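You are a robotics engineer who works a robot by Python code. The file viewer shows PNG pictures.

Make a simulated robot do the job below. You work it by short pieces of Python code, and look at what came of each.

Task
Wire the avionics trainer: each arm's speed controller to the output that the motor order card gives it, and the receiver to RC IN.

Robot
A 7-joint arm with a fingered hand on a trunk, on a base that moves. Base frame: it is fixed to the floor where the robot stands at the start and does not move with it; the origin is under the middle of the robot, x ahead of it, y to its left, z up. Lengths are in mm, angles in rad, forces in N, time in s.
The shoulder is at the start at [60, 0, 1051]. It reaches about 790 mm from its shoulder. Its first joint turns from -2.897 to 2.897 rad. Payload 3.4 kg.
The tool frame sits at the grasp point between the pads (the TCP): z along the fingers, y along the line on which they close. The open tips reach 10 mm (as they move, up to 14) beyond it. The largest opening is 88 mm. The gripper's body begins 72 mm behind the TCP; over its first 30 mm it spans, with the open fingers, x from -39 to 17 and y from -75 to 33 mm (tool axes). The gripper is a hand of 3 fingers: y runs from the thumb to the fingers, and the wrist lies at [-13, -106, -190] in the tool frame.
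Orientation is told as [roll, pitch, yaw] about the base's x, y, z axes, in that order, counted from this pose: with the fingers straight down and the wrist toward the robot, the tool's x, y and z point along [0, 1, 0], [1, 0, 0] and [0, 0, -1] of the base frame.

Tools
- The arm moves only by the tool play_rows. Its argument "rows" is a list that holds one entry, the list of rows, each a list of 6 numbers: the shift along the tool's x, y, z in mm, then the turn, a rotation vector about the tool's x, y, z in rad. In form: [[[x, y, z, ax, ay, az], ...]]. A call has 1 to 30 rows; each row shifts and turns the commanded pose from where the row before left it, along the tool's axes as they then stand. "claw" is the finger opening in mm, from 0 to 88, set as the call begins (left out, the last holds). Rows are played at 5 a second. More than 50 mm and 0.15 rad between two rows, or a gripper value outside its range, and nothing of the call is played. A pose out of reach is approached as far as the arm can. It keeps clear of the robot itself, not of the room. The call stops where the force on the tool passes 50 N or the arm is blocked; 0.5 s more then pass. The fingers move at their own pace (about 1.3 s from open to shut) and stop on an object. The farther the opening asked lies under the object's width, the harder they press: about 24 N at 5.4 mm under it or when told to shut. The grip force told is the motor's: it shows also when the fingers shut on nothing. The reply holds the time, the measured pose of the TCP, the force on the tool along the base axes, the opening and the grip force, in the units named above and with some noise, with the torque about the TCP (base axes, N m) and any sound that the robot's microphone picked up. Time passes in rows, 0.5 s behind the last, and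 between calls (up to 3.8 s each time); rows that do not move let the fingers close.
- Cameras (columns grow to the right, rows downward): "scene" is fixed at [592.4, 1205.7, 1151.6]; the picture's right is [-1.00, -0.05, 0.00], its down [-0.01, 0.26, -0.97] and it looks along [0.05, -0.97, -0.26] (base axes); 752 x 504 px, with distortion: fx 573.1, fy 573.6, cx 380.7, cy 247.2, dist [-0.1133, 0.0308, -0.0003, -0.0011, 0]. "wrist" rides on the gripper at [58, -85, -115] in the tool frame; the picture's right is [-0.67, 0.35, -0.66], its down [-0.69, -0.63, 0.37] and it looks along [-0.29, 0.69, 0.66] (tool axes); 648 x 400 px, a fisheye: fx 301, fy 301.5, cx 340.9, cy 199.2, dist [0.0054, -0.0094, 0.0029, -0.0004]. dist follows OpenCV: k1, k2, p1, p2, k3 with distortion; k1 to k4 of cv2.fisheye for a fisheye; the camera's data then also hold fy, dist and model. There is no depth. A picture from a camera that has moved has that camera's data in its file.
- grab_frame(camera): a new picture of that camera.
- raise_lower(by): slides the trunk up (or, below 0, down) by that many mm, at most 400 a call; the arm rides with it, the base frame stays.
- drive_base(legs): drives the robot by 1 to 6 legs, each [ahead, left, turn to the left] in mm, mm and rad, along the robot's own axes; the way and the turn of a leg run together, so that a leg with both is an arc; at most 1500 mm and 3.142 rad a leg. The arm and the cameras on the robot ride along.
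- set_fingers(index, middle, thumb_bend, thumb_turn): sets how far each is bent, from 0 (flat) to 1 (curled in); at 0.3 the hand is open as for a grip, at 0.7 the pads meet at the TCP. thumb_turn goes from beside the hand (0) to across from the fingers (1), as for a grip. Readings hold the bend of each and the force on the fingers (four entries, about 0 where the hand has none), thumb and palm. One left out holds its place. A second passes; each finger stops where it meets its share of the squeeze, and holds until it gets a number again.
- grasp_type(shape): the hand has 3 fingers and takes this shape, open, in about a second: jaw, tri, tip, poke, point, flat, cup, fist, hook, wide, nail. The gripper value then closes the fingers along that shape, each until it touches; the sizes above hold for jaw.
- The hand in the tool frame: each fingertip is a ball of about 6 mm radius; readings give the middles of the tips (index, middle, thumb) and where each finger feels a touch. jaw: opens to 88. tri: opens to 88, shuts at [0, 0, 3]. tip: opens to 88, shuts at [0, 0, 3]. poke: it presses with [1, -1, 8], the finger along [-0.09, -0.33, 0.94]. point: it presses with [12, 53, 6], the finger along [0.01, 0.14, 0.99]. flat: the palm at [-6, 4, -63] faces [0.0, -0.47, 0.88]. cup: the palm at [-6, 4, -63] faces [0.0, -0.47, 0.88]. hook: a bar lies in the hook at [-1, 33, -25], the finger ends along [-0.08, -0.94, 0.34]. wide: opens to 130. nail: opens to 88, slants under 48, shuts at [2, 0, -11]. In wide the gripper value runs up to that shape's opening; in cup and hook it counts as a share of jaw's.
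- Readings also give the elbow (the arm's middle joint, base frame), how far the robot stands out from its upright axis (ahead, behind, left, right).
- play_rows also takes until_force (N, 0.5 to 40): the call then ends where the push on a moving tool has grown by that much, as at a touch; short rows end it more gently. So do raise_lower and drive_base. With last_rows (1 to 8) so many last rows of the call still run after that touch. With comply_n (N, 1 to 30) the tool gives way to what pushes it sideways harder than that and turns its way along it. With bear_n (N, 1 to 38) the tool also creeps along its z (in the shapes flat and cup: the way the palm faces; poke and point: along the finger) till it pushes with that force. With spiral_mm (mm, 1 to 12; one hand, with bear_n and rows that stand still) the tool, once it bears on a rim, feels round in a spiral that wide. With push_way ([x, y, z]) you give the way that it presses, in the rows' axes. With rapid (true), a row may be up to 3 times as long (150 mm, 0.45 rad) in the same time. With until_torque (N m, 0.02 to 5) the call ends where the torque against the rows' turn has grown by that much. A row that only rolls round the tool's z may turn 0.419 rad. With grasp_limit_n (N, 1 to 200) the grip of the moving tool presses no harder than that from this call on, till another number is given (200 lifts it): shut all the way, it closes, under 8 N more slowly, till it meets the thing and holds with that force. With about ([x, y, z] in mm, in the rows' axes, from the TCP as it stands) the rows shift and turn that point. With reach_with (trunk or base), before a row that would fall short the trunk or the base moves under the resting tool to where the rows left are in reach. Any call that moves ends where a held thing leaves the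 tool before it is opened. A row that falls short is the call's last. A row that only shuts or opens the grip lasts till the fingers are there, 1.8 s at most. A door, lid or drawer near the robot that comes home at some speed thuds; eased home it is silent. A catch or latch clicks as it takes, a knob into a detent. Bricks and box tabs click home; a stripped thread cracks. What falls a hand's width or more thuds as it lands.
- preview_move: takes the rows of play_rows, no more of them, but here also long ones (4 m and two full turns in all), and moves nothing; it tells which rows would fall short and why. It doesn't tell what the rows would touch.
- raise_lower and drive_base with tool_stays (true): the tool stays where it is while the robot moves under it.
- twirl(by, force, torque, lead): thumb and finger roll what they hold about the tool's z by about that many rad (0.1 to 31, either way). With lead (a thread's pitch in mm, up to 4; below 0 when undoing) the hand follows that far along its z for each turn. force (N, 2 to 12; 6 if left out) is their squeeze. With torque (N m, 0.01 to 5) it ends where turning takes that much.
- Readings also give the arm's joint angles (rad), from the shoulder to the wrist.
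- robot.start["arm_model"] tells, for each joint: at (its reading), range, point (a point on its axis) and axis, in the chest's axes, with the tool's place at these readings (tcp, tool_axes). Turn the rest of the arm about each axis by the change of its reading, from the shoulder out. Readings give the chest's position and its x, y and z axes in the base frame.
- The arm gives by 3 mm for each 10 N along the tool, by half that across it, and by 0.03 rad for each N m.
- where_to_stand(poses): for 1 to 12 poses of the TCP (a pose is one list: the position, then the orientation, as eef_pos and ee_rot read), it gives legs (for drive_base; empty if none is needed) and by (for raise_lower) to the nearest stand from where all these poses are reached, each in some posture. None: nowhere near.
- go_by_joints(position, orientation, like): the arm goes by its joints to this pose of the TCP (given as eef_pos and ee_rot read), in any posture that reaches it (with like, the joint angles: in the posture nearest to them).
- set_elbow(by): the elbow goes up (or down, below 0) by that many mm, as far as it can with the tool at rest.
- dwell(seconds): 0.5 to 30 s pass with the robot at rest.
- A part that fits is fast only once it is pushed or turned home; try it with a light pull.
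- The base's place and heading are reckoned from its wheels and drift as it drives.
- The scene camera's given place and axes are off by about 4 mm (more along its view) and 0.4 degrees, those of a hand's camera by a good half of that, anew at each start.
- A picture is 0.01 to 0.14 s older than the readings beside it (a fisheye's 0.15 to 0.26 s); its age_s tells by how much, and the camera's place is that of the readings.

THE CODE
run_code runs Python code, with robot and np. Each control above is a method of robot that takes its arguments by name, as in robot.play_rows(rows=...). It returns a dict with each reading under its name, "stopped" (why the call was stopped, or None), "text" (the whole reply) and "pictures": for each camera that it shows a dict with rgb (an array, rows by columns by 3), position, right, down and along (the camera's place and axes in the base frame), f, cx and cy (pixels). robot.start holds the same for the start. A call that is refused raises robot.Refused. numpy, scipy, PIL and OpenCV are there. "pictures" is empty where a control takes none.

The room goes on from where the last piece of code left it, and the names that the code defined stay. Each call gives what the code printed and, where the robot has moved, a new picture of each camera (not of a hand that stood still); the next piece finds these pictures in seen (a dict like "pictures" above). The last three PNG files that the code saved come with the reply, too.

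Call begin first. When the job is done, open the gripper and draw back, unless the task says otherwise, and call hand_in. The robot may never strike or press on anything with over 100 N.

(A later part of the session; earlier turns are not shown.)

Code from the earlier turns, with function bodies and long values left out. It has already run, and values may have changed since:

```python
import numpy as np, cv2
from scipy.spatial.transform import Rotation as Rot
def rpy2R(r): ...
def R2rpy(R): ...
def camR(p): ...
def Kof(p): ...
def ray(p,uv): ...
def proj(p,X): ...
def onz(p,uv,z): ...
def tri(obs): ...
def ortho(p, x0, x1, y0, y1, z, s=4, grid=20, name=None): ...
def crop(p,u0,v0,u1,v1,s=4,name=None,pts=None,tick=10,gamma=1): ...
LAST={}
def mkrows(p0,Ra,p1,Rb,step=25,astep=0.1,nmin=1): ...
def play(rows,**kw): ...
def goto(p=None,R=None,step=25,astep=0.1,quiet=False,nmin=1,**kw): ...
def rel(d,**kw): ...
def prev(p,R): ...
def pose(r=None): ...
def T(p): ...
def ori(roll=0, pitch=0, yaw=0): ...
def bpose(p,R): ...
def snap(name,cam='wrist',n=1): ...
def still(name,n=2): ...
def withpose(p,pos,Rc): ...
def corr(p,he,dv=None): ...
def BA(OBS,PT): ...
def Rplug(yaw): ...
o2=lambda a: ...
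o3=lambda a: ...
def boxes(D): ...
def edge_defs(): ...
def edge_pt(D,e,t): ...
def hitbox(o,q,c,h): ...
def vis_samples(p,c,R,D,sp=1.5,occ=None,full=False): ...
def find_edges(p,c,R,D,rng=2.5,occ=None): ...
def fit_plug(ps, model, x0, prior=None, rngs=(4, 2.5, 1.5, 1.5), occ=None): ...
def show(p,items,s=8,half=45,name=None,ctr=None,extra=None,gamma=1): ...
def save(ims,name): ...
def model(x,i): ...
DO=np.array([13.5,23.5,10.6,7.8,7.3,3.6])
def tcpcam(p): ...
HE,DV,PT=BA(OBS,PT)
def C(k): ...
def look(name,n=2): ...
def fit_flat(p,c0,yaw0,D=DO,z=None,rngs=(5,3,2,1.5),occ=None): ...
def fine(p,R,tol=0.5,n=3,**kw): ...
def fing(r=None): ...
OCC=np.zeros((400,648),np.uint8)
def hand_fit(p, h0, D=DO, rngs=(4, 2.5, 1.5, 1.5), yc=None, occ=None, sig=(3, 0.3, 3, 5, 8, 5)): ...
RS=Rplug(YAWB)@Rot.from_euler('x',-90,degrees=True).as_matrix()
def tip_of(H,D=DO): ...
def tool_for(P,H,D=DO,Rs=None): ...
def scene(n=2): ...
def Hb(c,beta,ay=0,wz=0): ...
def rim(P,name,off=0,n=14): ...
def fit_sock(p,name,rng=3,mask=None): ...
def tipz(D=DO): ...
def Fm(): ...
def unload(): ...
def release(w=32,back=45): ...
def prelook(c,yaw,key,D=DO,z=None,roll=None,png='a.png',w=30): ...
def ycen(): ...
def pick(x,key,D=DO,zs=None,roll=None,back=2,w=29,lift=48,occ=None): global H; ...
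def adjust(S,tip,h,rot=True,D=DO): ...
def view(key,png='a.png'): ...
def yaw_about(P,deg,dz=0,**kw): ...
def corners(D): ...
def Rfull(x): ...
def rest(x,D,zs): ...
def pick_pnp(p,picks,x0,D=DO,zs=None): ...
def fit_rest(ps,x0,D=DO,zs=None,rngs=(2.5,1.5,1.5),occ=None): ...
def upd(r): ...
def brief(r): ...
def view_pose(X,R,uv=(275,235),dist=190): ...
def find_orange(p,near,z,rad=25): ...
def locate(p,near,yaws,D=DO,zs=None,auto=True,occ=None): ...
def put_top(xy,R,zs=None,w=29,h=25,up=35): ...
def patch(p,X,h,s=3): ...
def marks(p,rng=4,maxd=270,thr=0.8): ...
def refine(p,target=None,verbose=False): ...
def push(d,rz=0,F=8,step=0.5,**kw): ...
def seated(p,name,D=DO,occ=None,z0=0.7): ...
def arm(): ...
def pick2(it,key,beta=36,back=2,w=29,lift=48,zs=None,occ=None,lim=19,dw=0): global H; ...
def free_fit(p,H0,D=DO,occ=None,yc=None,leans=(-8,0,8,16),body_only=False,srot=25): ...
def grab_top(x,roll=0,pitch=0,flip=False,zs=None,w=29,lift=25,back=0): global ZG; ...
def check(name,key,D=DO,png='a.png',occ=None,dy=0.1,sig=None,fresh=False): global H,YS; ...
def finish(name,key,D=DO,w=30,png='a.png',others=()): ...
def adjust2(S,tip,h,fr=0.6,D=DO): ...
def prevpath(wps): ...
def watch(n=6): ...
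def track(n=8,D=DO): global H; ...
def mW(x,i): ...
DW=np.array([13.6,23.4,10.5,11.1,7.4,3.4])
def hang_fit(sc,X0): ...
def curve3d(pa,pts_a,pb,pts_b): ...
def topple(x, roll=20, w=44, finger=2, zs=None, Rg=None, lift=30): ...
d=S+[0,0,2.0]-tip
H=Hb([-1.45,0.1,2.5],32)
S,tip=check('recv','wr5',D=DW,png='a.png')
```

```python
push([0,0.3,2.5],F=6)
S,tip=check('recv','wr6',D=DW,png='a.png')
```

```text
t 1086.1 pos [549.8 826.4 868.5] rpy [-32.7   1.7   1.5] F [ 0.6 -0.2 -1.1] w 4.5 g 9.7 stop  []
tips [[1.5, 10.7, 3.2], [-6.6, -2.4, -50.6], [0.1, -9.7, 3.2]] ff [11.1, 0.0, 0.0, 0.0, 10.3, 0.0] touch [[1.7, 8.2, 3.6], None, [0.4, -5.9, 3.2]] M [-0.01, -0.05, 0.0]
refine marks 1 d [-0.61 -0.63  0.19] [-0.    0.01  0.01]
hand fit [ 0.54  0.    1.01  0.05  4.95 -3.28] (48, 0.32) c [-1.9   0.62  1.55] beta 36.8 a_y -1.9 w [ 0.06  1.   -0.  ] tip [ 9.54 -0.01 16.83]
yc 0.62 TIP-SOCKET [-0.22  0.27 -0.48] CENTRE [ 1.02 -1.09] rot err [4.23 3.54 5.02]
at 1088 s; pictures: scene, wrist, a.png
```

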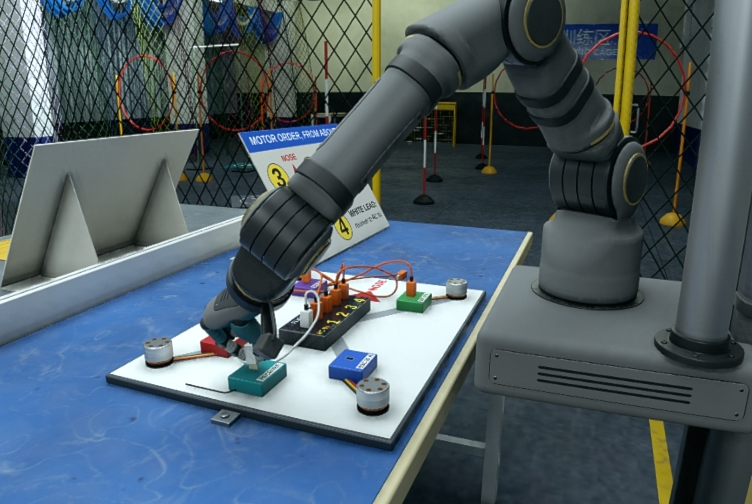

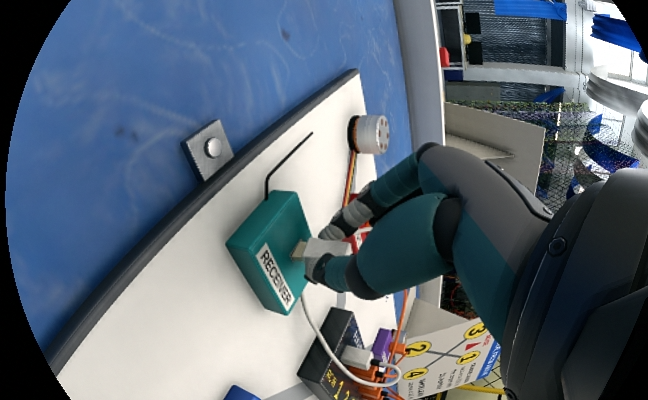

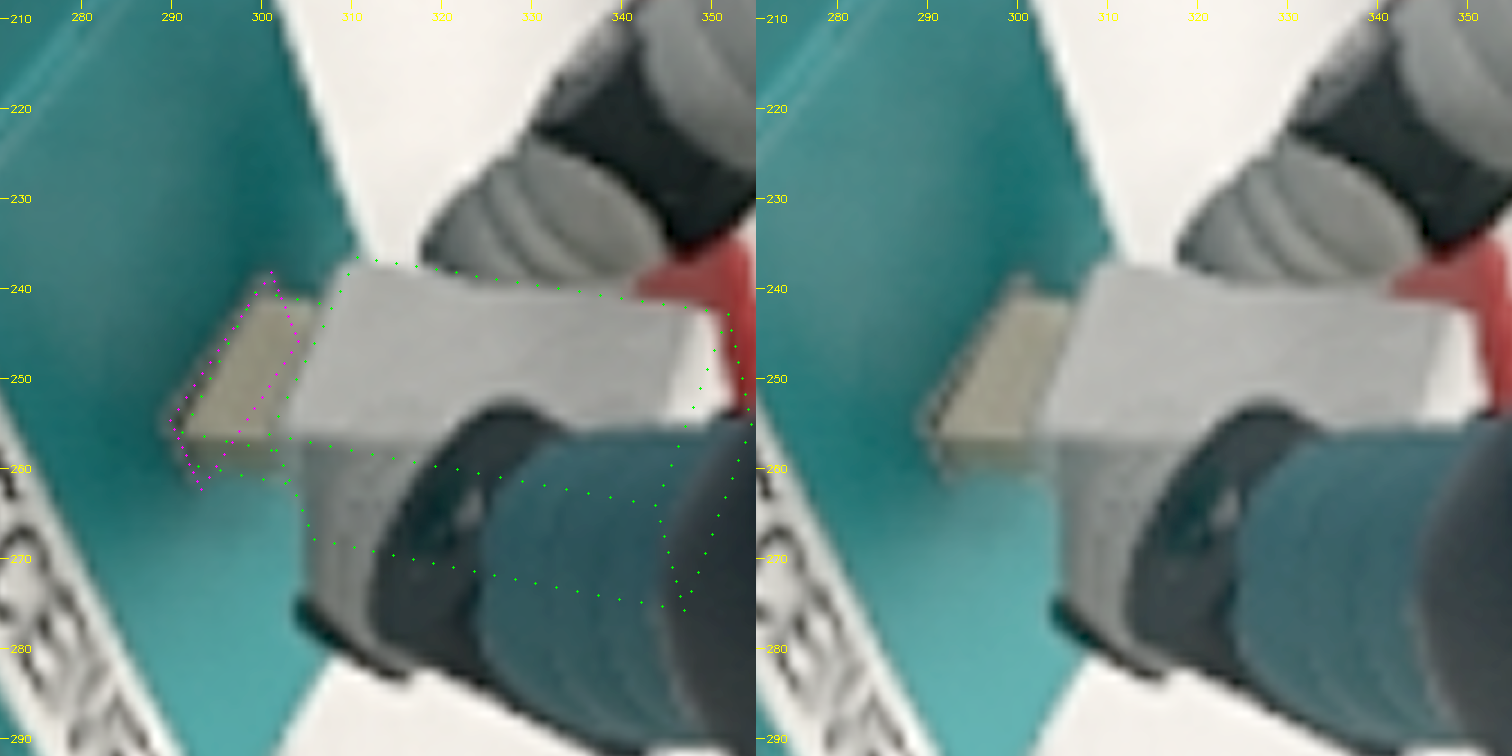

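```python
def turn_tip(rz,d=(0,0,0),D=DO,F=5):
    p0,R=pose(); t=tip_of(H,D); R1=R@Rot.from_euler('z',rz,degrees=True).as_matrix()
    return push(R@t-R1@t+np.array(d,float),rz=rz,F=F)
turn_tip(6,[0,0,1.0],D=DW)
S,tip=check('recv','wr7',D=DW,png='a.png')
```

```text
t 1088.7 pos [547.8 828.4 871.2] rpy [-32.7  -1.4  -3.3] F [0.7 0.3 0.3] w 4.5 g 9.2 stop  []
tips [[1.9, 9.7, 3.5], [-6.6, -2.4, -50.6], [-0.8, -9.8, 3.3]] ff [10.6, 0.1, 0.0, 0.0, 10.6, 0.0] touch [[2.1, 6.8, 3.6], None, [-0.9, -6.2, 3.3]] M [0.02, 0.02, 0.01]
refine marks 1 d [-0.54 -0.74  0.38] [-0.    0.01  0.01]
hand fit [ -0.32  -0.    -0.6    0.09   1.86 -10.49] (46, 0.21) c [-2.2   0.59  0.91] beta 38.2 a_y -6.5 w [ 0.18  0.98 -0.  ] tip [ 9.54 -1.56 15.82]
yc 0.59 TIP-SOCKET [-2.55  2.51  2.32] CENTRE [-0.96  0.57] rot err [6.07 4.46 6.05]
at 1090 s; pictures: scene, wrist, a.png
```

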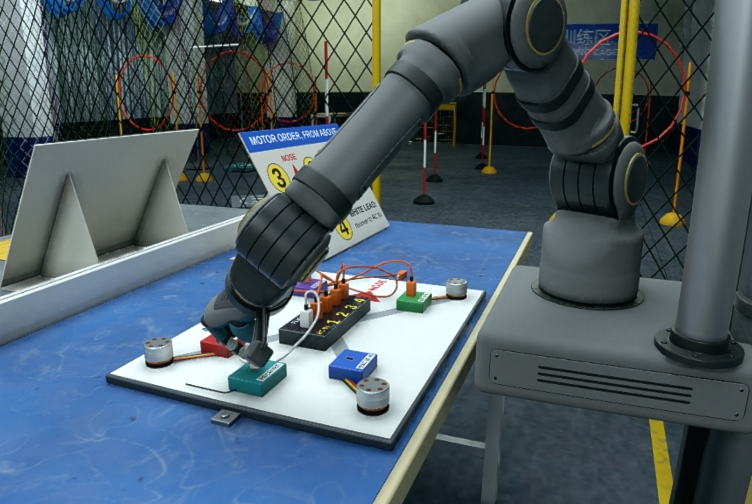

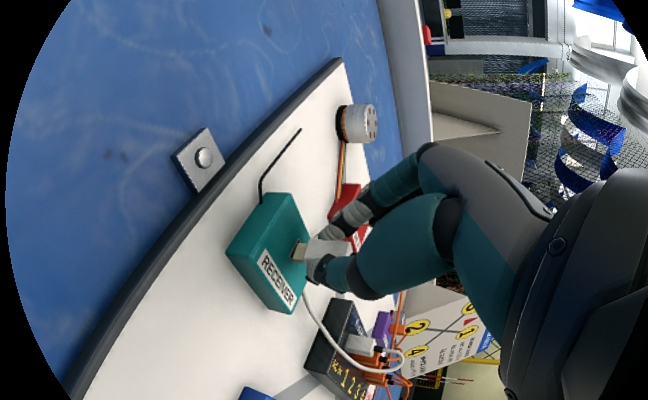

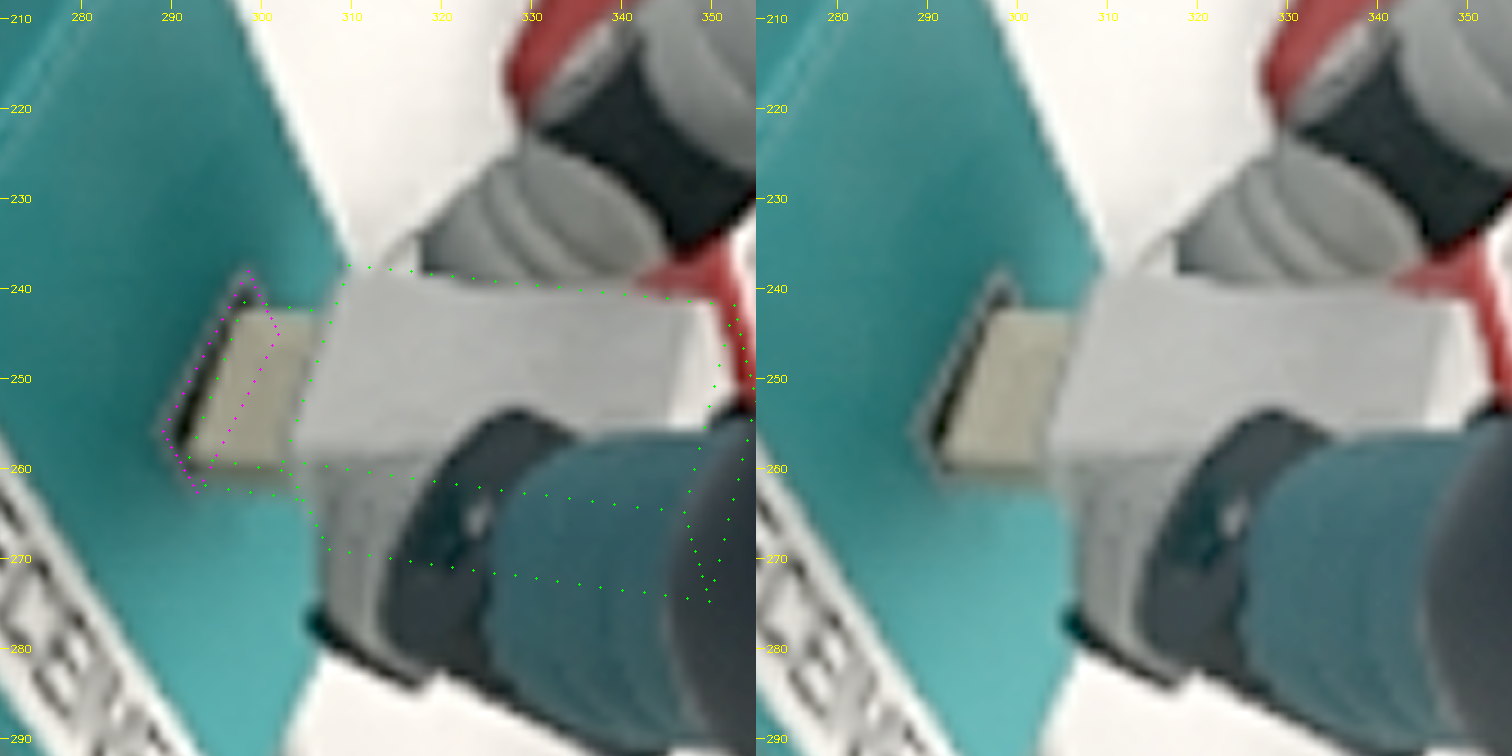

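```python
from scipy.ndimage import map_coordinates
def edge_line(p,A,B,ch=lambda im:im[...,0],sign=1,rng=2.5):
    im=ch(p['rgb'].astype(float)); A=np.array(A,float);B=np.array(B,float); d=(B-A)/np.linalg.norm(B-A); n=np.array([-d[1],d[0]]); n=n if n[0]>0 else -n
    pts=[]
    for t in np.linspace(0.18,0.82,10):
        c=A+t*(B-A); s=np.arange(-rng,rng+.01,0.1); P=c[None]+s[:,None]*n
        g=lambda Q: map_coordinates(im,[Q[:,1],Q[:,0]],order=3)
        gr=sign*(g(P+0.5*n)-g(P-0.5*n)); pts.append(P[np.argmax(gr)])
    pts=np.array(pts); k=np.polyfit(pts[:,1],pts[:,0],1); return np.degrees(np.arctan(-k[0])),pts.mean(0)
def slot_angle(p,name):
    q=proj(p,np.array([PT[name]+RS[:,0]*5+RS[:,2]*1.9,PT[name]-RS[:,0]*5+RS[:,2]*1.9])); d=q[0]-q[1]; return np.degrees(np.arctan2(d[0],-d[1]))
for k,nm,A,B in [('wr2','recv',(291.7,256),(299.5,242)),('wr6','recv',(291.8,256.5),(299.5,241.5)),('wr7','recv',(292,259),(298,242)),('wb2','RC',(286,257.5),(293,243.5)),('l1g','s1',(287.5,252),(293,242.5)),('l3c','s2',(290,250),(297,239.5))]:
    pp=C(k); print(k,edge_line(pp,A,B),slot_angle(pp,nm))
H=Hb([-1.9,0.4,1.8],31)
turn_tip(7,[0.6,0,1.0],D=DW)
p=look('wr8'); fing(); crop(p,271,208,355,292,s=9,gamma=0.7,name='a.png')
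print(edge_line(p,(292,259),(298,242)),slot_angle(p,'recv'))
```

```text
wr2 (np.float64(29.466360634132073), array([295.12, 248.73])) 35.10977962155236
wr6 (np.float64(28.377498064709247), array([295.1 , 248.72])) 33.8972701068442
wr7 (np.float64(21.469245366701546), array([294.66, 250.38])) 27.593305879980623
wb2 (np.float64(28.212920957368905), array([289.42, 250.46])) 32.86224887650724
l1g (np.float64(29.82921781760049), array([290.1 , 247.16])) 33.49093735758213
l3c (np.float64(33.409306096303766), array([293.17, 244.53])) 37.20236439164995
t 1091.1 pos [547.5 826.7 871.3] rpy [-32.5  -5.2  -9.1] F [ 0.5 -0.3  0.6] w 4.5 g 10.4 stop  []
tips [[1.9, 9.7, 3.5], [-6.6, -2.4, -50.6], [-0.8, -9.8, 3.3]] ff [10.6, 0.0, 0.1, 0.1, 10.7, 0.0] touch [[1.8, 7.8, 3.8], None, [0.1, -5.7, 3.1]] M [0.03, -0.01, 0.03]
tips [[1.9, 9.7, 3.5], [-6.6, -2.4, -50.6], [-0.8, -9.8, 3.3]] ff [10.5, 0.0, 0.0, 0.0, 10.8, 0.1] touch [[1.9, 6.6, 4.6], None, [-1.0, -5.9, 3.1]] M [0.0, -0.02, 0.01]
(np.float64(20.41461603017876), array([294.2 , 250.22])) 20.63706731073142
at 1092 s; pictures: scene, wrist, a.png
```

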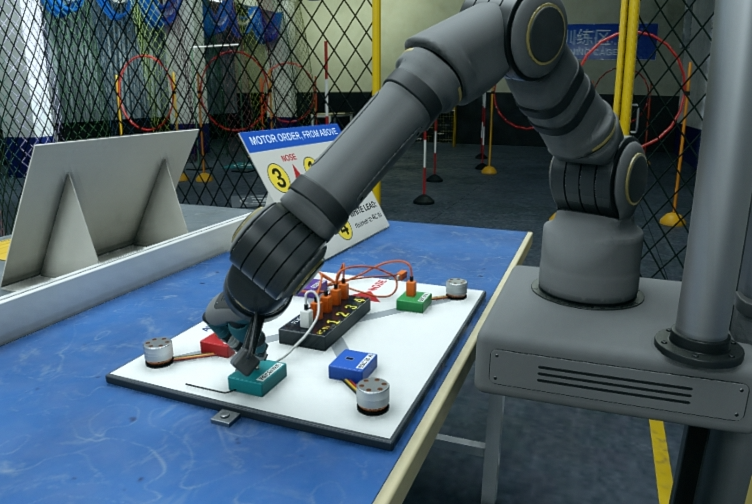

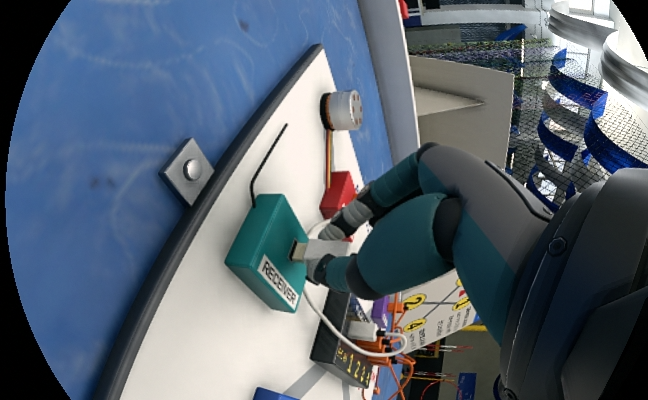

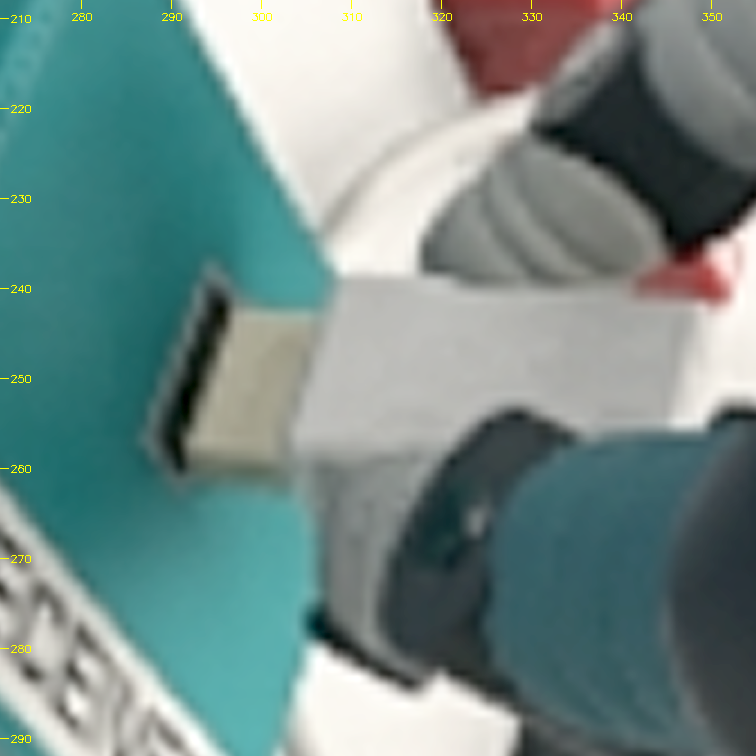

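```python
S=PT['recv']; J=np.array([proj(p,S+e)[0]-proj(p,S)[0] for e in np.eye(3)]).T; print('px per mm (u,v,z)\n',J)
print('slot +v edge',edge_line(p,(288.8,257),(295,240),sign=-1,rng=1.5))
OCCW=OCC.copy(); OCCW[:,349:]=1
Hx,it=hand_fit(p,Hb([-1.9,0.4,1.8],31,-6,-9),D=DW,yc=0.5,sig=(3,0.03,3,3,8,12),occ=OCCW)
pr,_=refine(p,'recv'); tip=pr['tcp']+pr['R']@tip_of(Hx,DW); print(tip-S,np.degrees(Rot.from_matrix(pr['R']@Hx[1]@RS.T).as_rotvec()))
show(pr,[it],ctr=np.array([313,250]),half=42,s=9,extra=rim(S,'recv'),gamma=0.7,name='a.png')
```

```text
px per mm (u,v,z)
 [[ 0.55 -0.67  1.59]
 [-1.51 -0.97  0.14]]
slot +v edge (np.float64(19.867584328747405), array([291.56, 248.38]))
hand fit [ 0.25  0.    0.17 -0.45  3.43  4.93] (45, 0.29) c [-1.65  0.5   1.97] beta 33.8 a_y -2.9 w [ 0.1   0.99 -0.01] tip [ 8.96 -0.48 17.82]
refine marks 1 d [-0.41 -0.18  0.52] [-0.01 -0.01  0.01]
[-0.78 -0.45  1.56] [ 0.93 -2.43 -3.08]
at 1092 s; pictures: a.png
```

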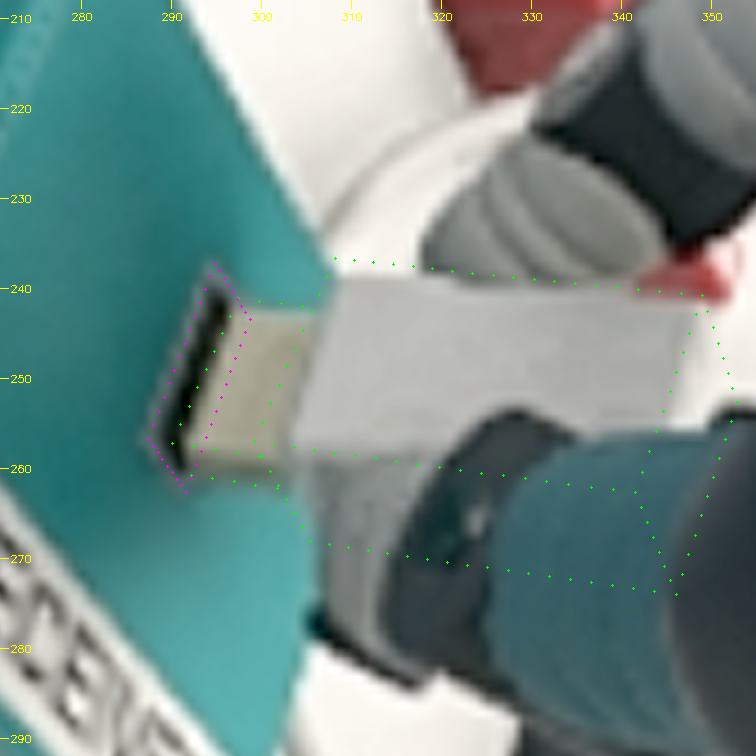

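```python
H=Hx
push([0.8,0.45,-0.5],F=4)
p=look('wr9'); c1=crop(p,271,208,355,292,s=9,gamma=0.7)
push([0,0,-7],F=4)
p=look('wr10'); c2=crop(p,271,208,355,292,s=9,gamma=0.7); save([c1,c2],'a.png'); print(Fm())
```

```text
t 1092.5 pos [548.7 827.  871. ] rpy [-32.5  -5.2  -9.1] F [ 0.7 -0.3  0. ] w 4.5 g 10.2 stop  []
tips [[1.9, 9.7, 3.5], [-6.6, -2.4, -50.6], [-0.8, -9.8, 3.3]] ff [10.6, 0.0, 0.1, 0.1, 10.7, 0.0] touch [[2.1, 6.9, 3.7], None, [-0.7, -7.2, 2.2]] M [0.0, -0.03, 0.0]
t 1095.9 pos [548.7 828.4 869.1] rpy [-32.5  -5.2  -9.1] F [ 1.6  1.  -0.4] w 3.7 g 19.9 stop stopped in row 10: the force on the tool changed by as much  []
tips [[1.1, 9.3, 4.5], [-6.9, -1.8, -48.8], [-5.0, -9.2, 1.7]] ff [21.5, 0.0, 0.1, 0.0, 20.6, 0.1] touch [[-0.1, 7.1, 3.8], None, [-3.8, -5.9, 1.8]] M [-0.01, 0.02, 0.01]
[-0.61  0.3   0.72]
at 1097 s; pictures: scene, wrist, a.png
```

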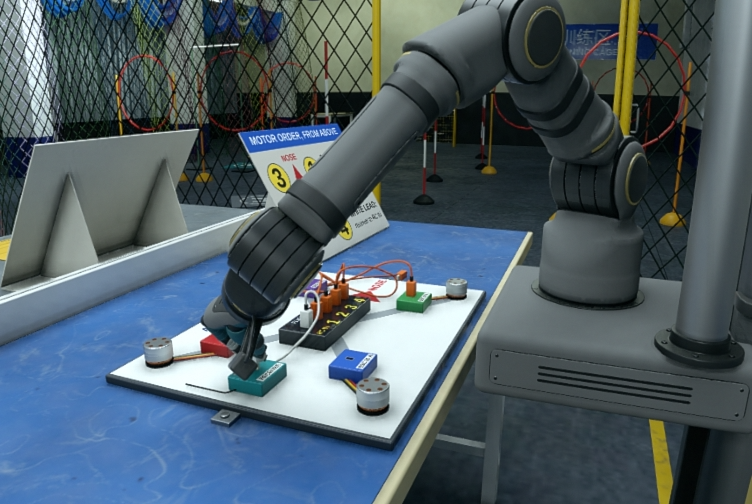

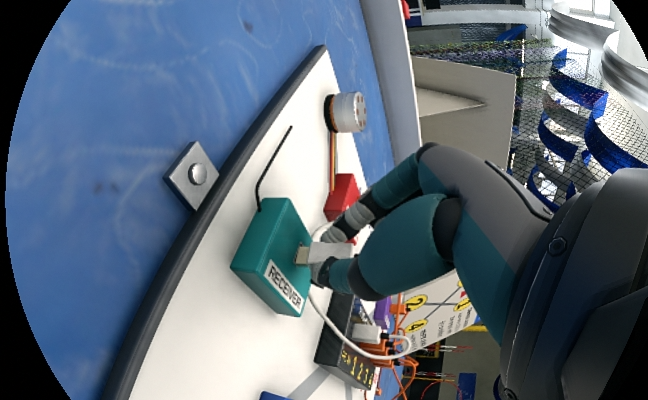

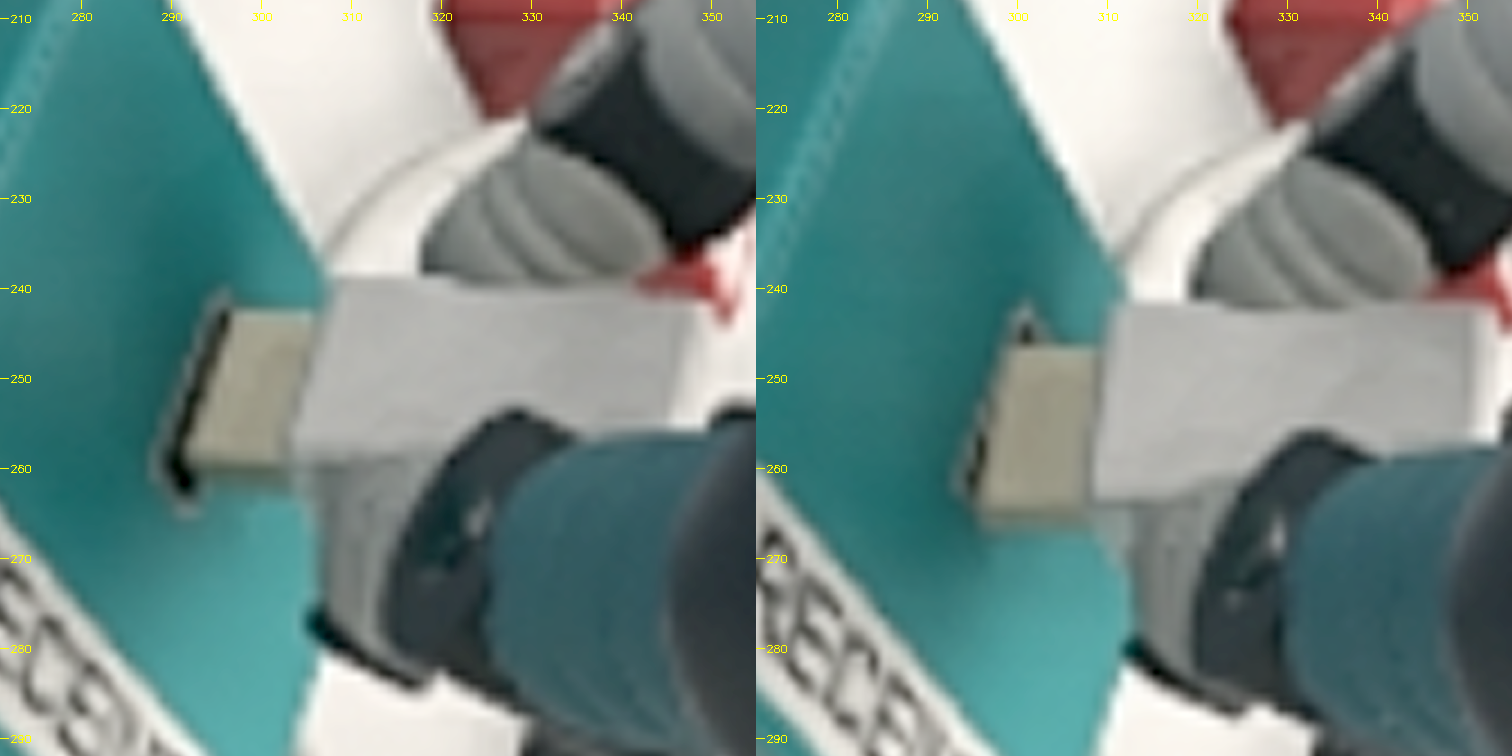

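```python
r=push([0,0,5],F=8,step=1.5,grasp_limit_n=9)
for i in range(4):
    upd(robot.dwell(seconds=0.5)); print(LAST['clock'],LAST['grasp_force'],LAST['gripper_width'],LAST['fingertips'][0],LAST['fingertips'][2],LAST['bend'])
p=look('wr11'); crop(p,271,208,355,292,s=9,gamma=0.7,name='a.png')
```

```text
t 1098.4 pos [549.5 826.5 873. ] rpy [-32.5  -5.2  -9.1] F [ 0.3  0.1 -1.1] w 3.4 g 4.3 stop  []
tips [[0.4, 11.5, 3.9], [-6.6, -2.1, -47.2], [-1.3, -11.4, 2.7]] ff [6.2, 0.1, 0.0, 0.1, 6.2, 0.0] touch [[0.0, 7.2, 3.7], None, [-1.1, -7.2, 2.9]] M [0.0, 0.03, -0.01]
1098.9 4.1 3.5 [0.4, 11.5, 3.9] [-1.3, -11.4, 2.7] [0.64, 0.99, 0.68, 1.0]
1099.4 3.6 3.5 [0.4, 11.5, 3.9] [-1.3, -11.4, 2.7] [0.64, 0.99, 0.68, 1.0]
1099.9 4.4 3.5 [0.4, 11.5, 3.9] [-1.3, -11.4, 2.7] [0.64, 0.99, 0.68, 1.0]
1100.5 3.9 3.5 [0.4, 11.5, 3.9] [-1.3, -11.4, 2.7] [0.64, 0.99, 0.68, 1.0]
at 1101 s; pictures: scene, wrist, a.png
```

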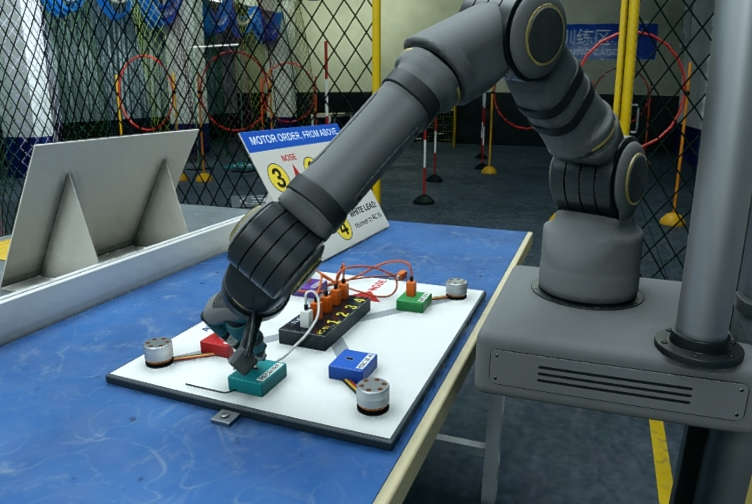

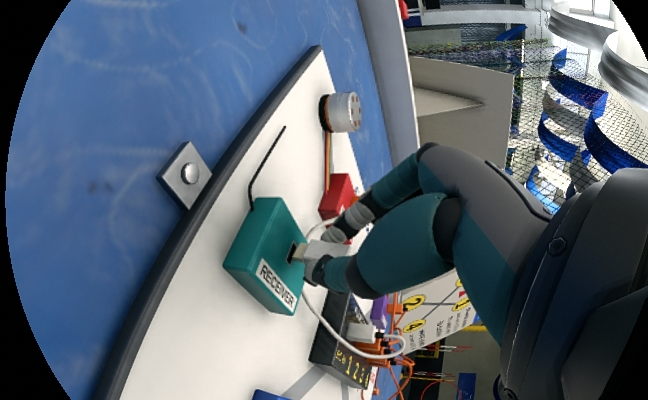

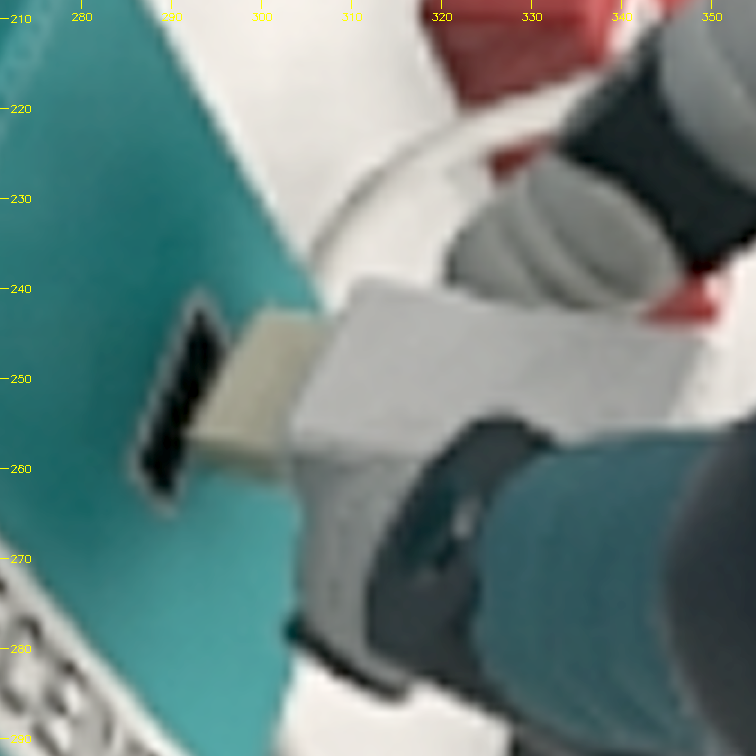

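```python
print(edge_line(p,(292.3,256),(300,242.5)),slot_angle(p,'recv'))
H=Hb([-1.6,0.0,2.3],33)
turn_tip(-10,[0,0,0],D=DW)
def meas(key,name='recv',D=DW,A=(292.3,256),B=(300,242.5),png='a.png'):
    global H
    p=look(key,n=3); fing()
    ta,tm=edge_line(p,A,B); sa=slot_angle(p,name)
    H,it=hand_fit(p,Hb(H[0],np.degrees(np.arctan2(H[1][0,1],H[1][2,1]))),D=D,yc=H[0][1],sig=(3,0.03,3,1.5,8,12),occ=OCCW)
    pr,_=refine(p,name); tip=pr['tcp']+pr['R']@tip_of(H,D); S=PT[name]
    print('tongue edge',round(ta,1),tm,'slot',round(sa,1),'TIP-S',tip-S,'err',np.degrees(Rot.from_matrix(pr['R']@H[1]@RS.T).as_rotvec()))
    print('J',np.array([proj(p,S+e)[0]-proj(p,S)[0] for e in np.eye(3)]).T.round(2).tolist(),'slot edge mid',proj(pr,S+RS[:,2]*(-1.7 if RS[1,2]<0 else 1.7))[0])
    save([show(pr,[it],ctr=np.array([313,250]),half=42,s=9,extra=rim(S,name),gamma=0.7),crop(p,271,208,355,292,s=9,gamma=0.7)],png)
    return S,tip
S,tip=meas('wr12')
```

```text
(np.float64(30.34568573015263), array([295.72, 249.01])) 20.872570162875693
t 1102.5 pos [550.  827.2 872.3] rpy [-32.7   0.2  -0.9] F [-0.3  0.7  0.7] w 3.5 g 4.3 stop  []
tips [[0.4, 11.5, 3.9], [-7.1, -3.4, -46.9], [-1.3, -11.4, 2.7]] ff [6.3, 0.0, 0.1, 0.1, 6.2, 0.0] touch [[-0.2, 7.2, 4.1], None, [-0.9, -7.2, 2.8]] M [-0.01, -0.02, 0.03]
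tips [[0.4, 11.5, 3.9], [-7.1, -3.4, -46.9], [-1.3, -11.4, 2.7]] ff [6.1, 0.0, 0.2, 0.0, 6.2, 0.0] touch [[0.1, 7.9, 3.6], None, [-0.4, -6.4, 3.3]] M [-0.02, -0.01, -0.02]
hand fit [-1.26  0.   -0.31  0.19  5.55 -0.02] (41, 0.32) c [-2.86  0.    1.99] beta 38.6 a_y -0.2 w [0. 1. 0.] tip [ 9.05 -0.06 16.93]
refine marks 1 d [ 0.02 -0.16  0.76] [-0.   -0.    0.02]
tongue edge 29.6 [295.74 249.02] slot 31.2 TIP-S [1.14 1.08 3.67] err [5.84 0.14 0.02]
J [[0.78, -0.59, 1.51], [-1.34, -1.17, 0.27]] slot edge mid [289.87 250.48]
at 1103 s; pictures: scene, wrist, a.png
```

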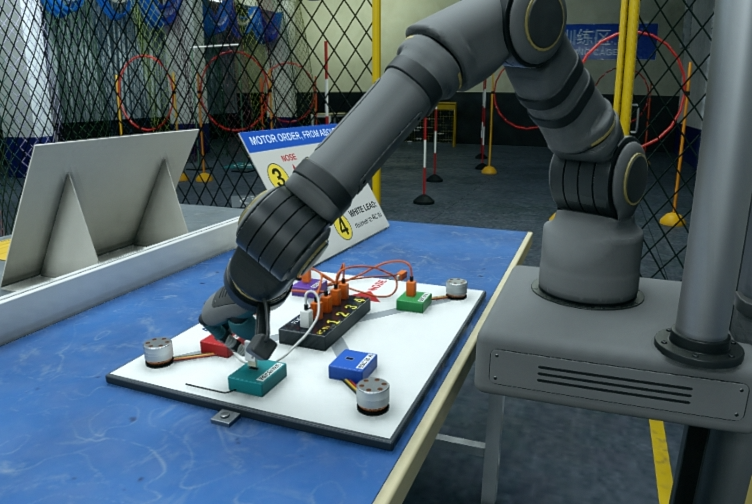

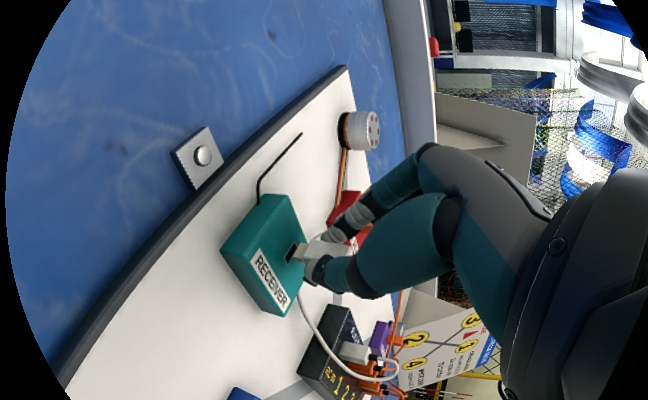

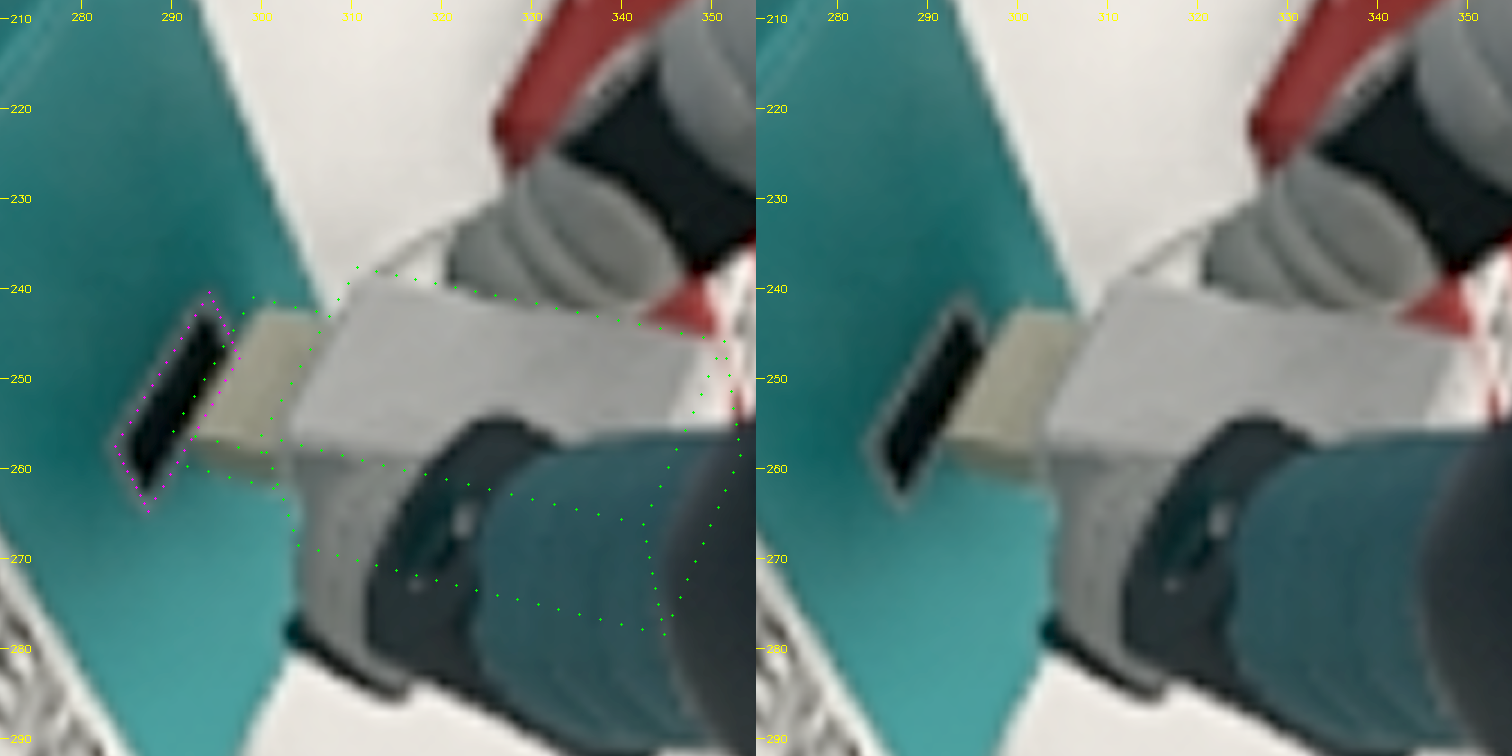

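```python
turn_tip(1.5,[-1.3,-0.5,-2.0],D=DW,F=3)
p=look('wr13'); c1=crop(p,271,208,355,292,s=9,gamma=0.7)
push([0,0,-5],F=2,step=0.3)
p=look('wr14'); c2=crop(p,271,208,355,292,s=9,gamma=0.7); save([c1,c2],'a.png'); print(Fm())
```

```text
t 1104.5 pos [548.8 827.3 872.3] rpy [-32.7  -0.6  -2.2] F [-1.4 -0.3 -0.4] w 3.5 g 4.2 stop  []
tips [[0.4, 11.5, 3.9], [-7.1, -3.4, -46.9], [-1.3, -11.4, 2.7]] ff [6.2, 0.0, 0.0, 0.1, 6.1, 0.0] touch [[-0.2, 7.2, 4.7], None, [-0.3, -7.1, 2.6]] M [-0.02, 0.01, -0.02]
t 1108.0 pos [548.3 828.3 870. ] rpy [-32.8  -0.5  -2.4] F [-0.5  0.3  0. ] w 3.5 g 4.0 stop stopped in row 12: the force on the tool changed by as much  []
tips [[-0.6, 9.2, 3.9], [-7.1, -3.4, -46.9], [-1.3, -11.4, 2.7]] ff [6.3, 0.1, 0.0, 0.0, 6.4, 0.1] touch [[-0.1, 7.0, 4.0], None, [-1.2, -6.8, 3.0]] M [0.01, 0.01, -0.05]
[ 0.15  0.1  -0.12]
at 1109 s; pictures: scene, wrist, a.png
```

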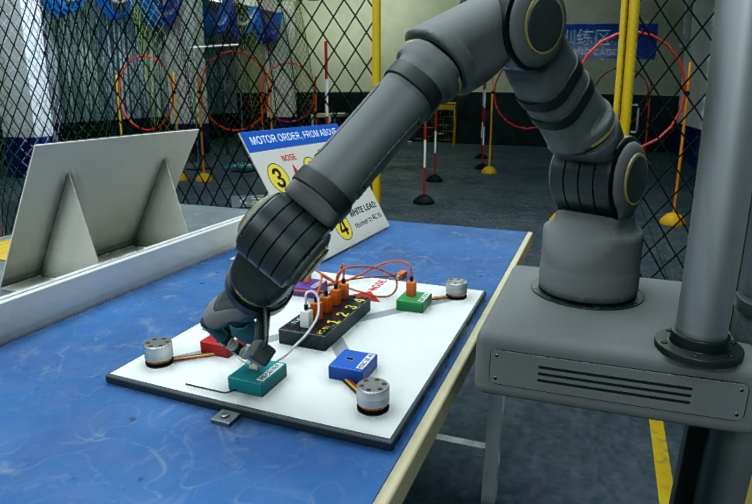

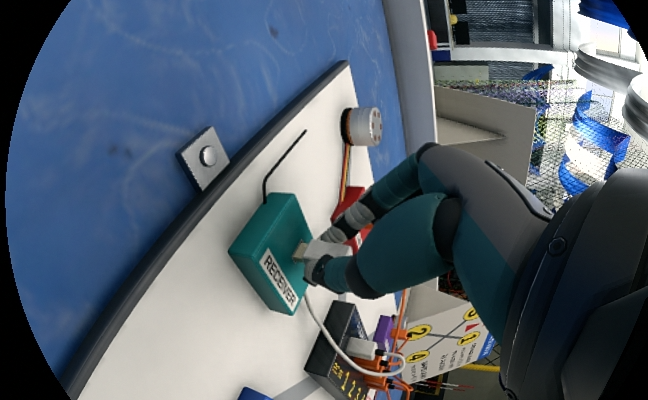

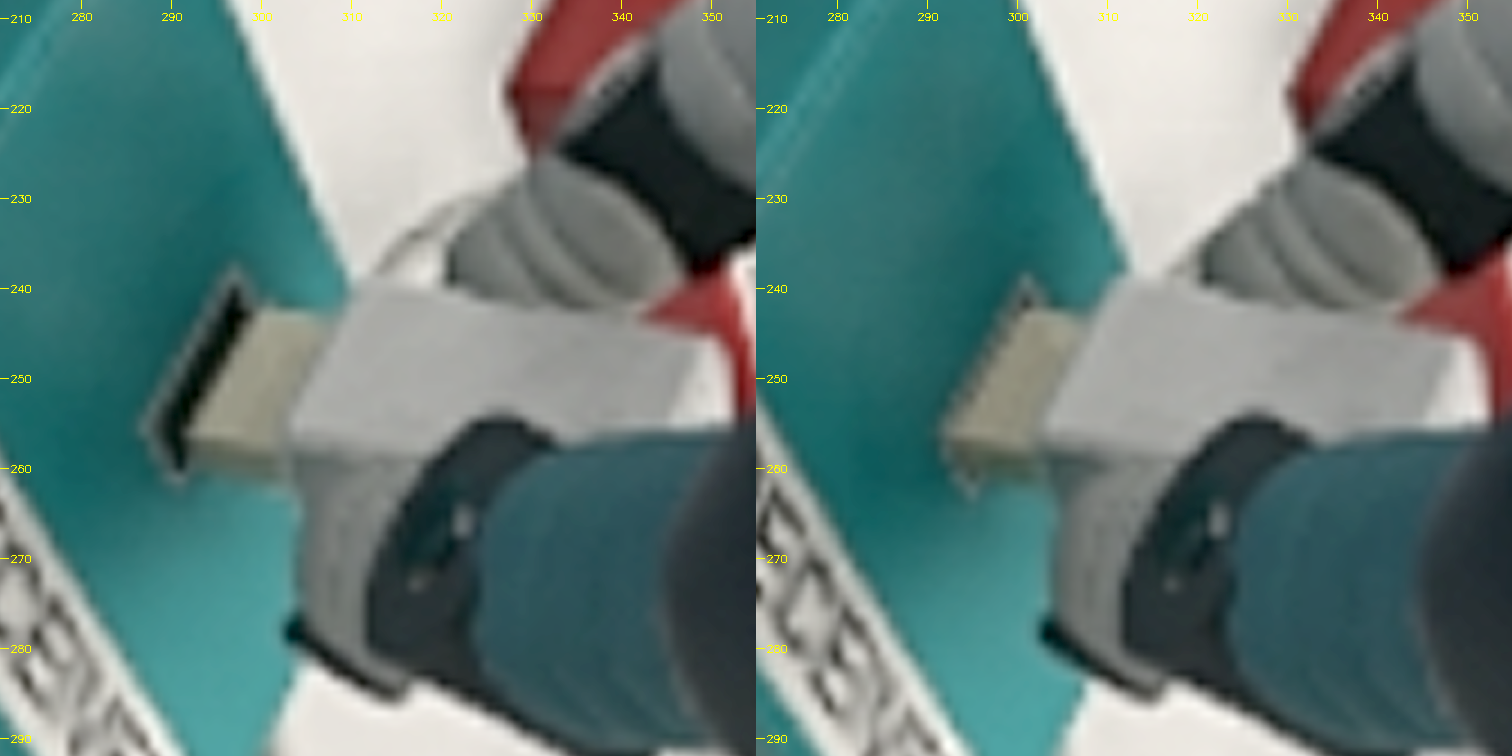

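```python
push([0.2,-0.2,-8],F=6,step=0.4,grasp_limit_n=11)
p=look('wr15'); c2=crop(p,271,208,355,292,s=9,gamma=0.7,name='a.png'); print(Fm()); fing()
```

```text
t 1112.3 pos [548.7 828.4 868.3] rpy [-32.9  -0.6  -2.4] F [0.5 0.6 1.2] w 3.2 g 11.2 stop stopped in row 14: the force on the tool changed by as much  []
tips [[1.5, 10.9, 3.7], [-7.2, -1.8, -48.9], [-2.0, -9.9, 3.4]] ff [12.3, 0.1, 0.1, 0.1, 12.1, 0.1] touch [[1.3, 8.4, 3.5], None, [-1.6, -6.5, 3.5]] M [-0.01, 0.01, 0.0]
[0.14 0.2  1.3 ]
tips [[-0.3, 10.3, 4.1], [-7.1, -2.8, -47.6], [-2.7, -11.0, 3.4]] ff [6.8, 0.0, 0.1, 0.0, 7.1, 0.0] touch [[-0.1, 7.1, 3.8], None, [-0.9, -6.2, 3.2]] M [0.02, 0.0, 0.02]
at 1113 s; pictures: scene, wrist, a.png
```

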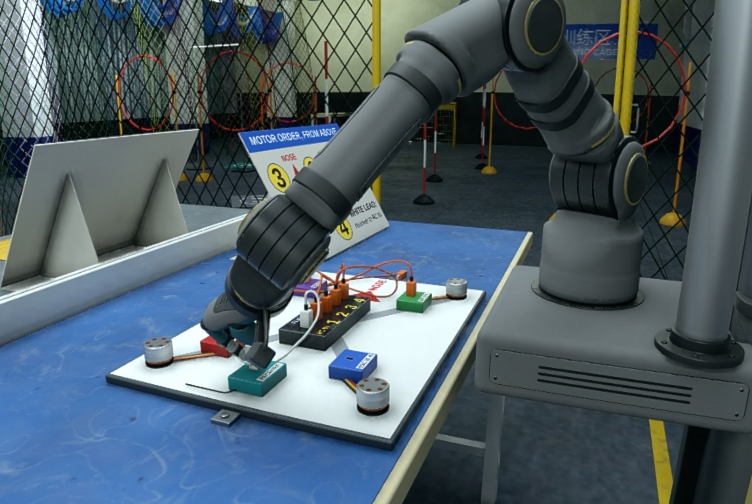

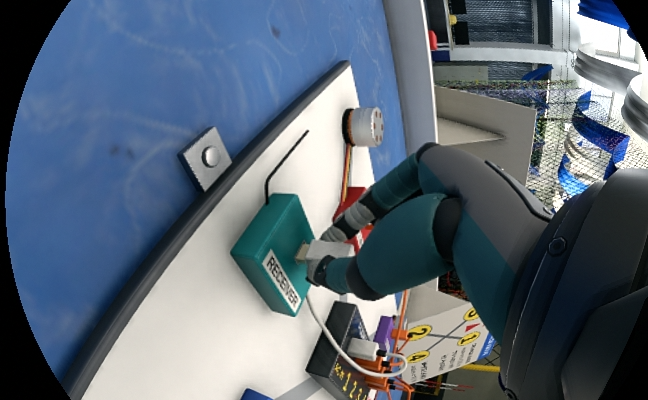

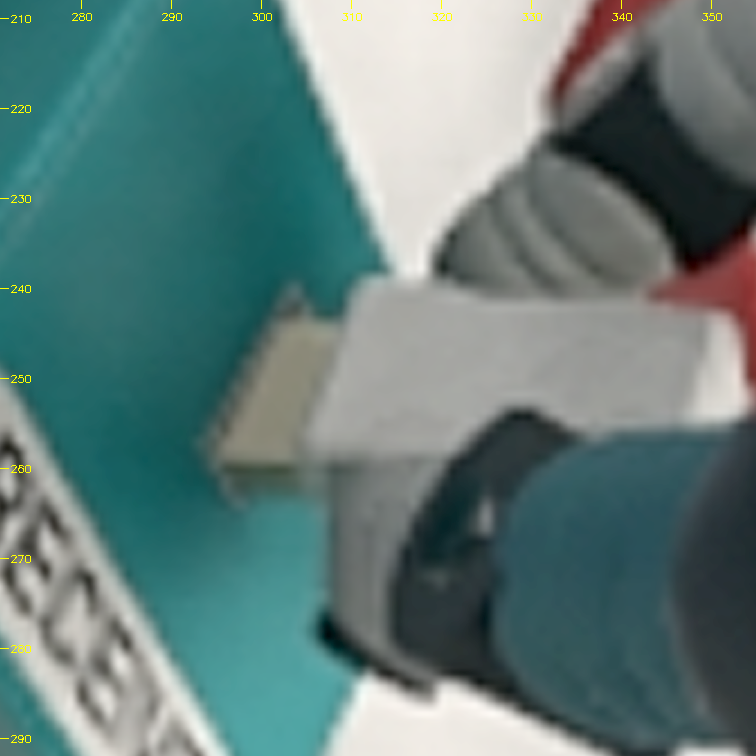

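```python
p0,R=pose(); t=tip_of(Hb([-2,0.2,1.8],33),DW)
rows=[]; q0,R0=p0,R
for k in range(1,17):
    a=12*k/16; R1=R@Rot.from_euler('z',a,degrees=True).as_matrix()
    q1=p0+R@t-R1@t+[0,0,-min(k*0.5,2.0)-0.08*k]
    rows+=mkrows(q0,R0,q1,R1,5,0.1,1); q0,R0=q1,R1
r=play(rows,until_force=9,grasp_limit_n=12); brief(r); fing()
p=look('wr16'); c2=crop(p,271,208,355,292,s=9,gamma=0.7,name='a.png'); print(Fm()); fing()
```

```text
t 1117.2 pos [547.6 827.7 865.4] rpy [-32.   -7.3 -12.2] F [0.9 1.8 5.2] w 2.9 g 11.9 stop  []
tips [[0.6, 11.1, 5.2], [-7.6, -1.4, -49.0], [-5.8, -8.9, 2.6]] ff [15.9, 0.1, 0.1, 0.0, 14.8, 0.1] touch [[0.4, 8.2, 3.3], None, [-3.9, -5.8, 1.5]] M [0.01, 0.01, 0.02]
[1.54 1.81 5.82]
tips [[0.6, 11.1, 5.2], [-7.6, -1.4, -49.0], [-5.8, -8.9, 2.6]] ff [15.9, 0.0, 0.0, 0.1, 14.8, 0.0] touch [[-0.2, 7.2, 3.9], None, [-4.2, -4.8, 2.8]] M [0.0, -0.03, 0.04]
at 1118 s; pictures: scene, wrist, a.png
```

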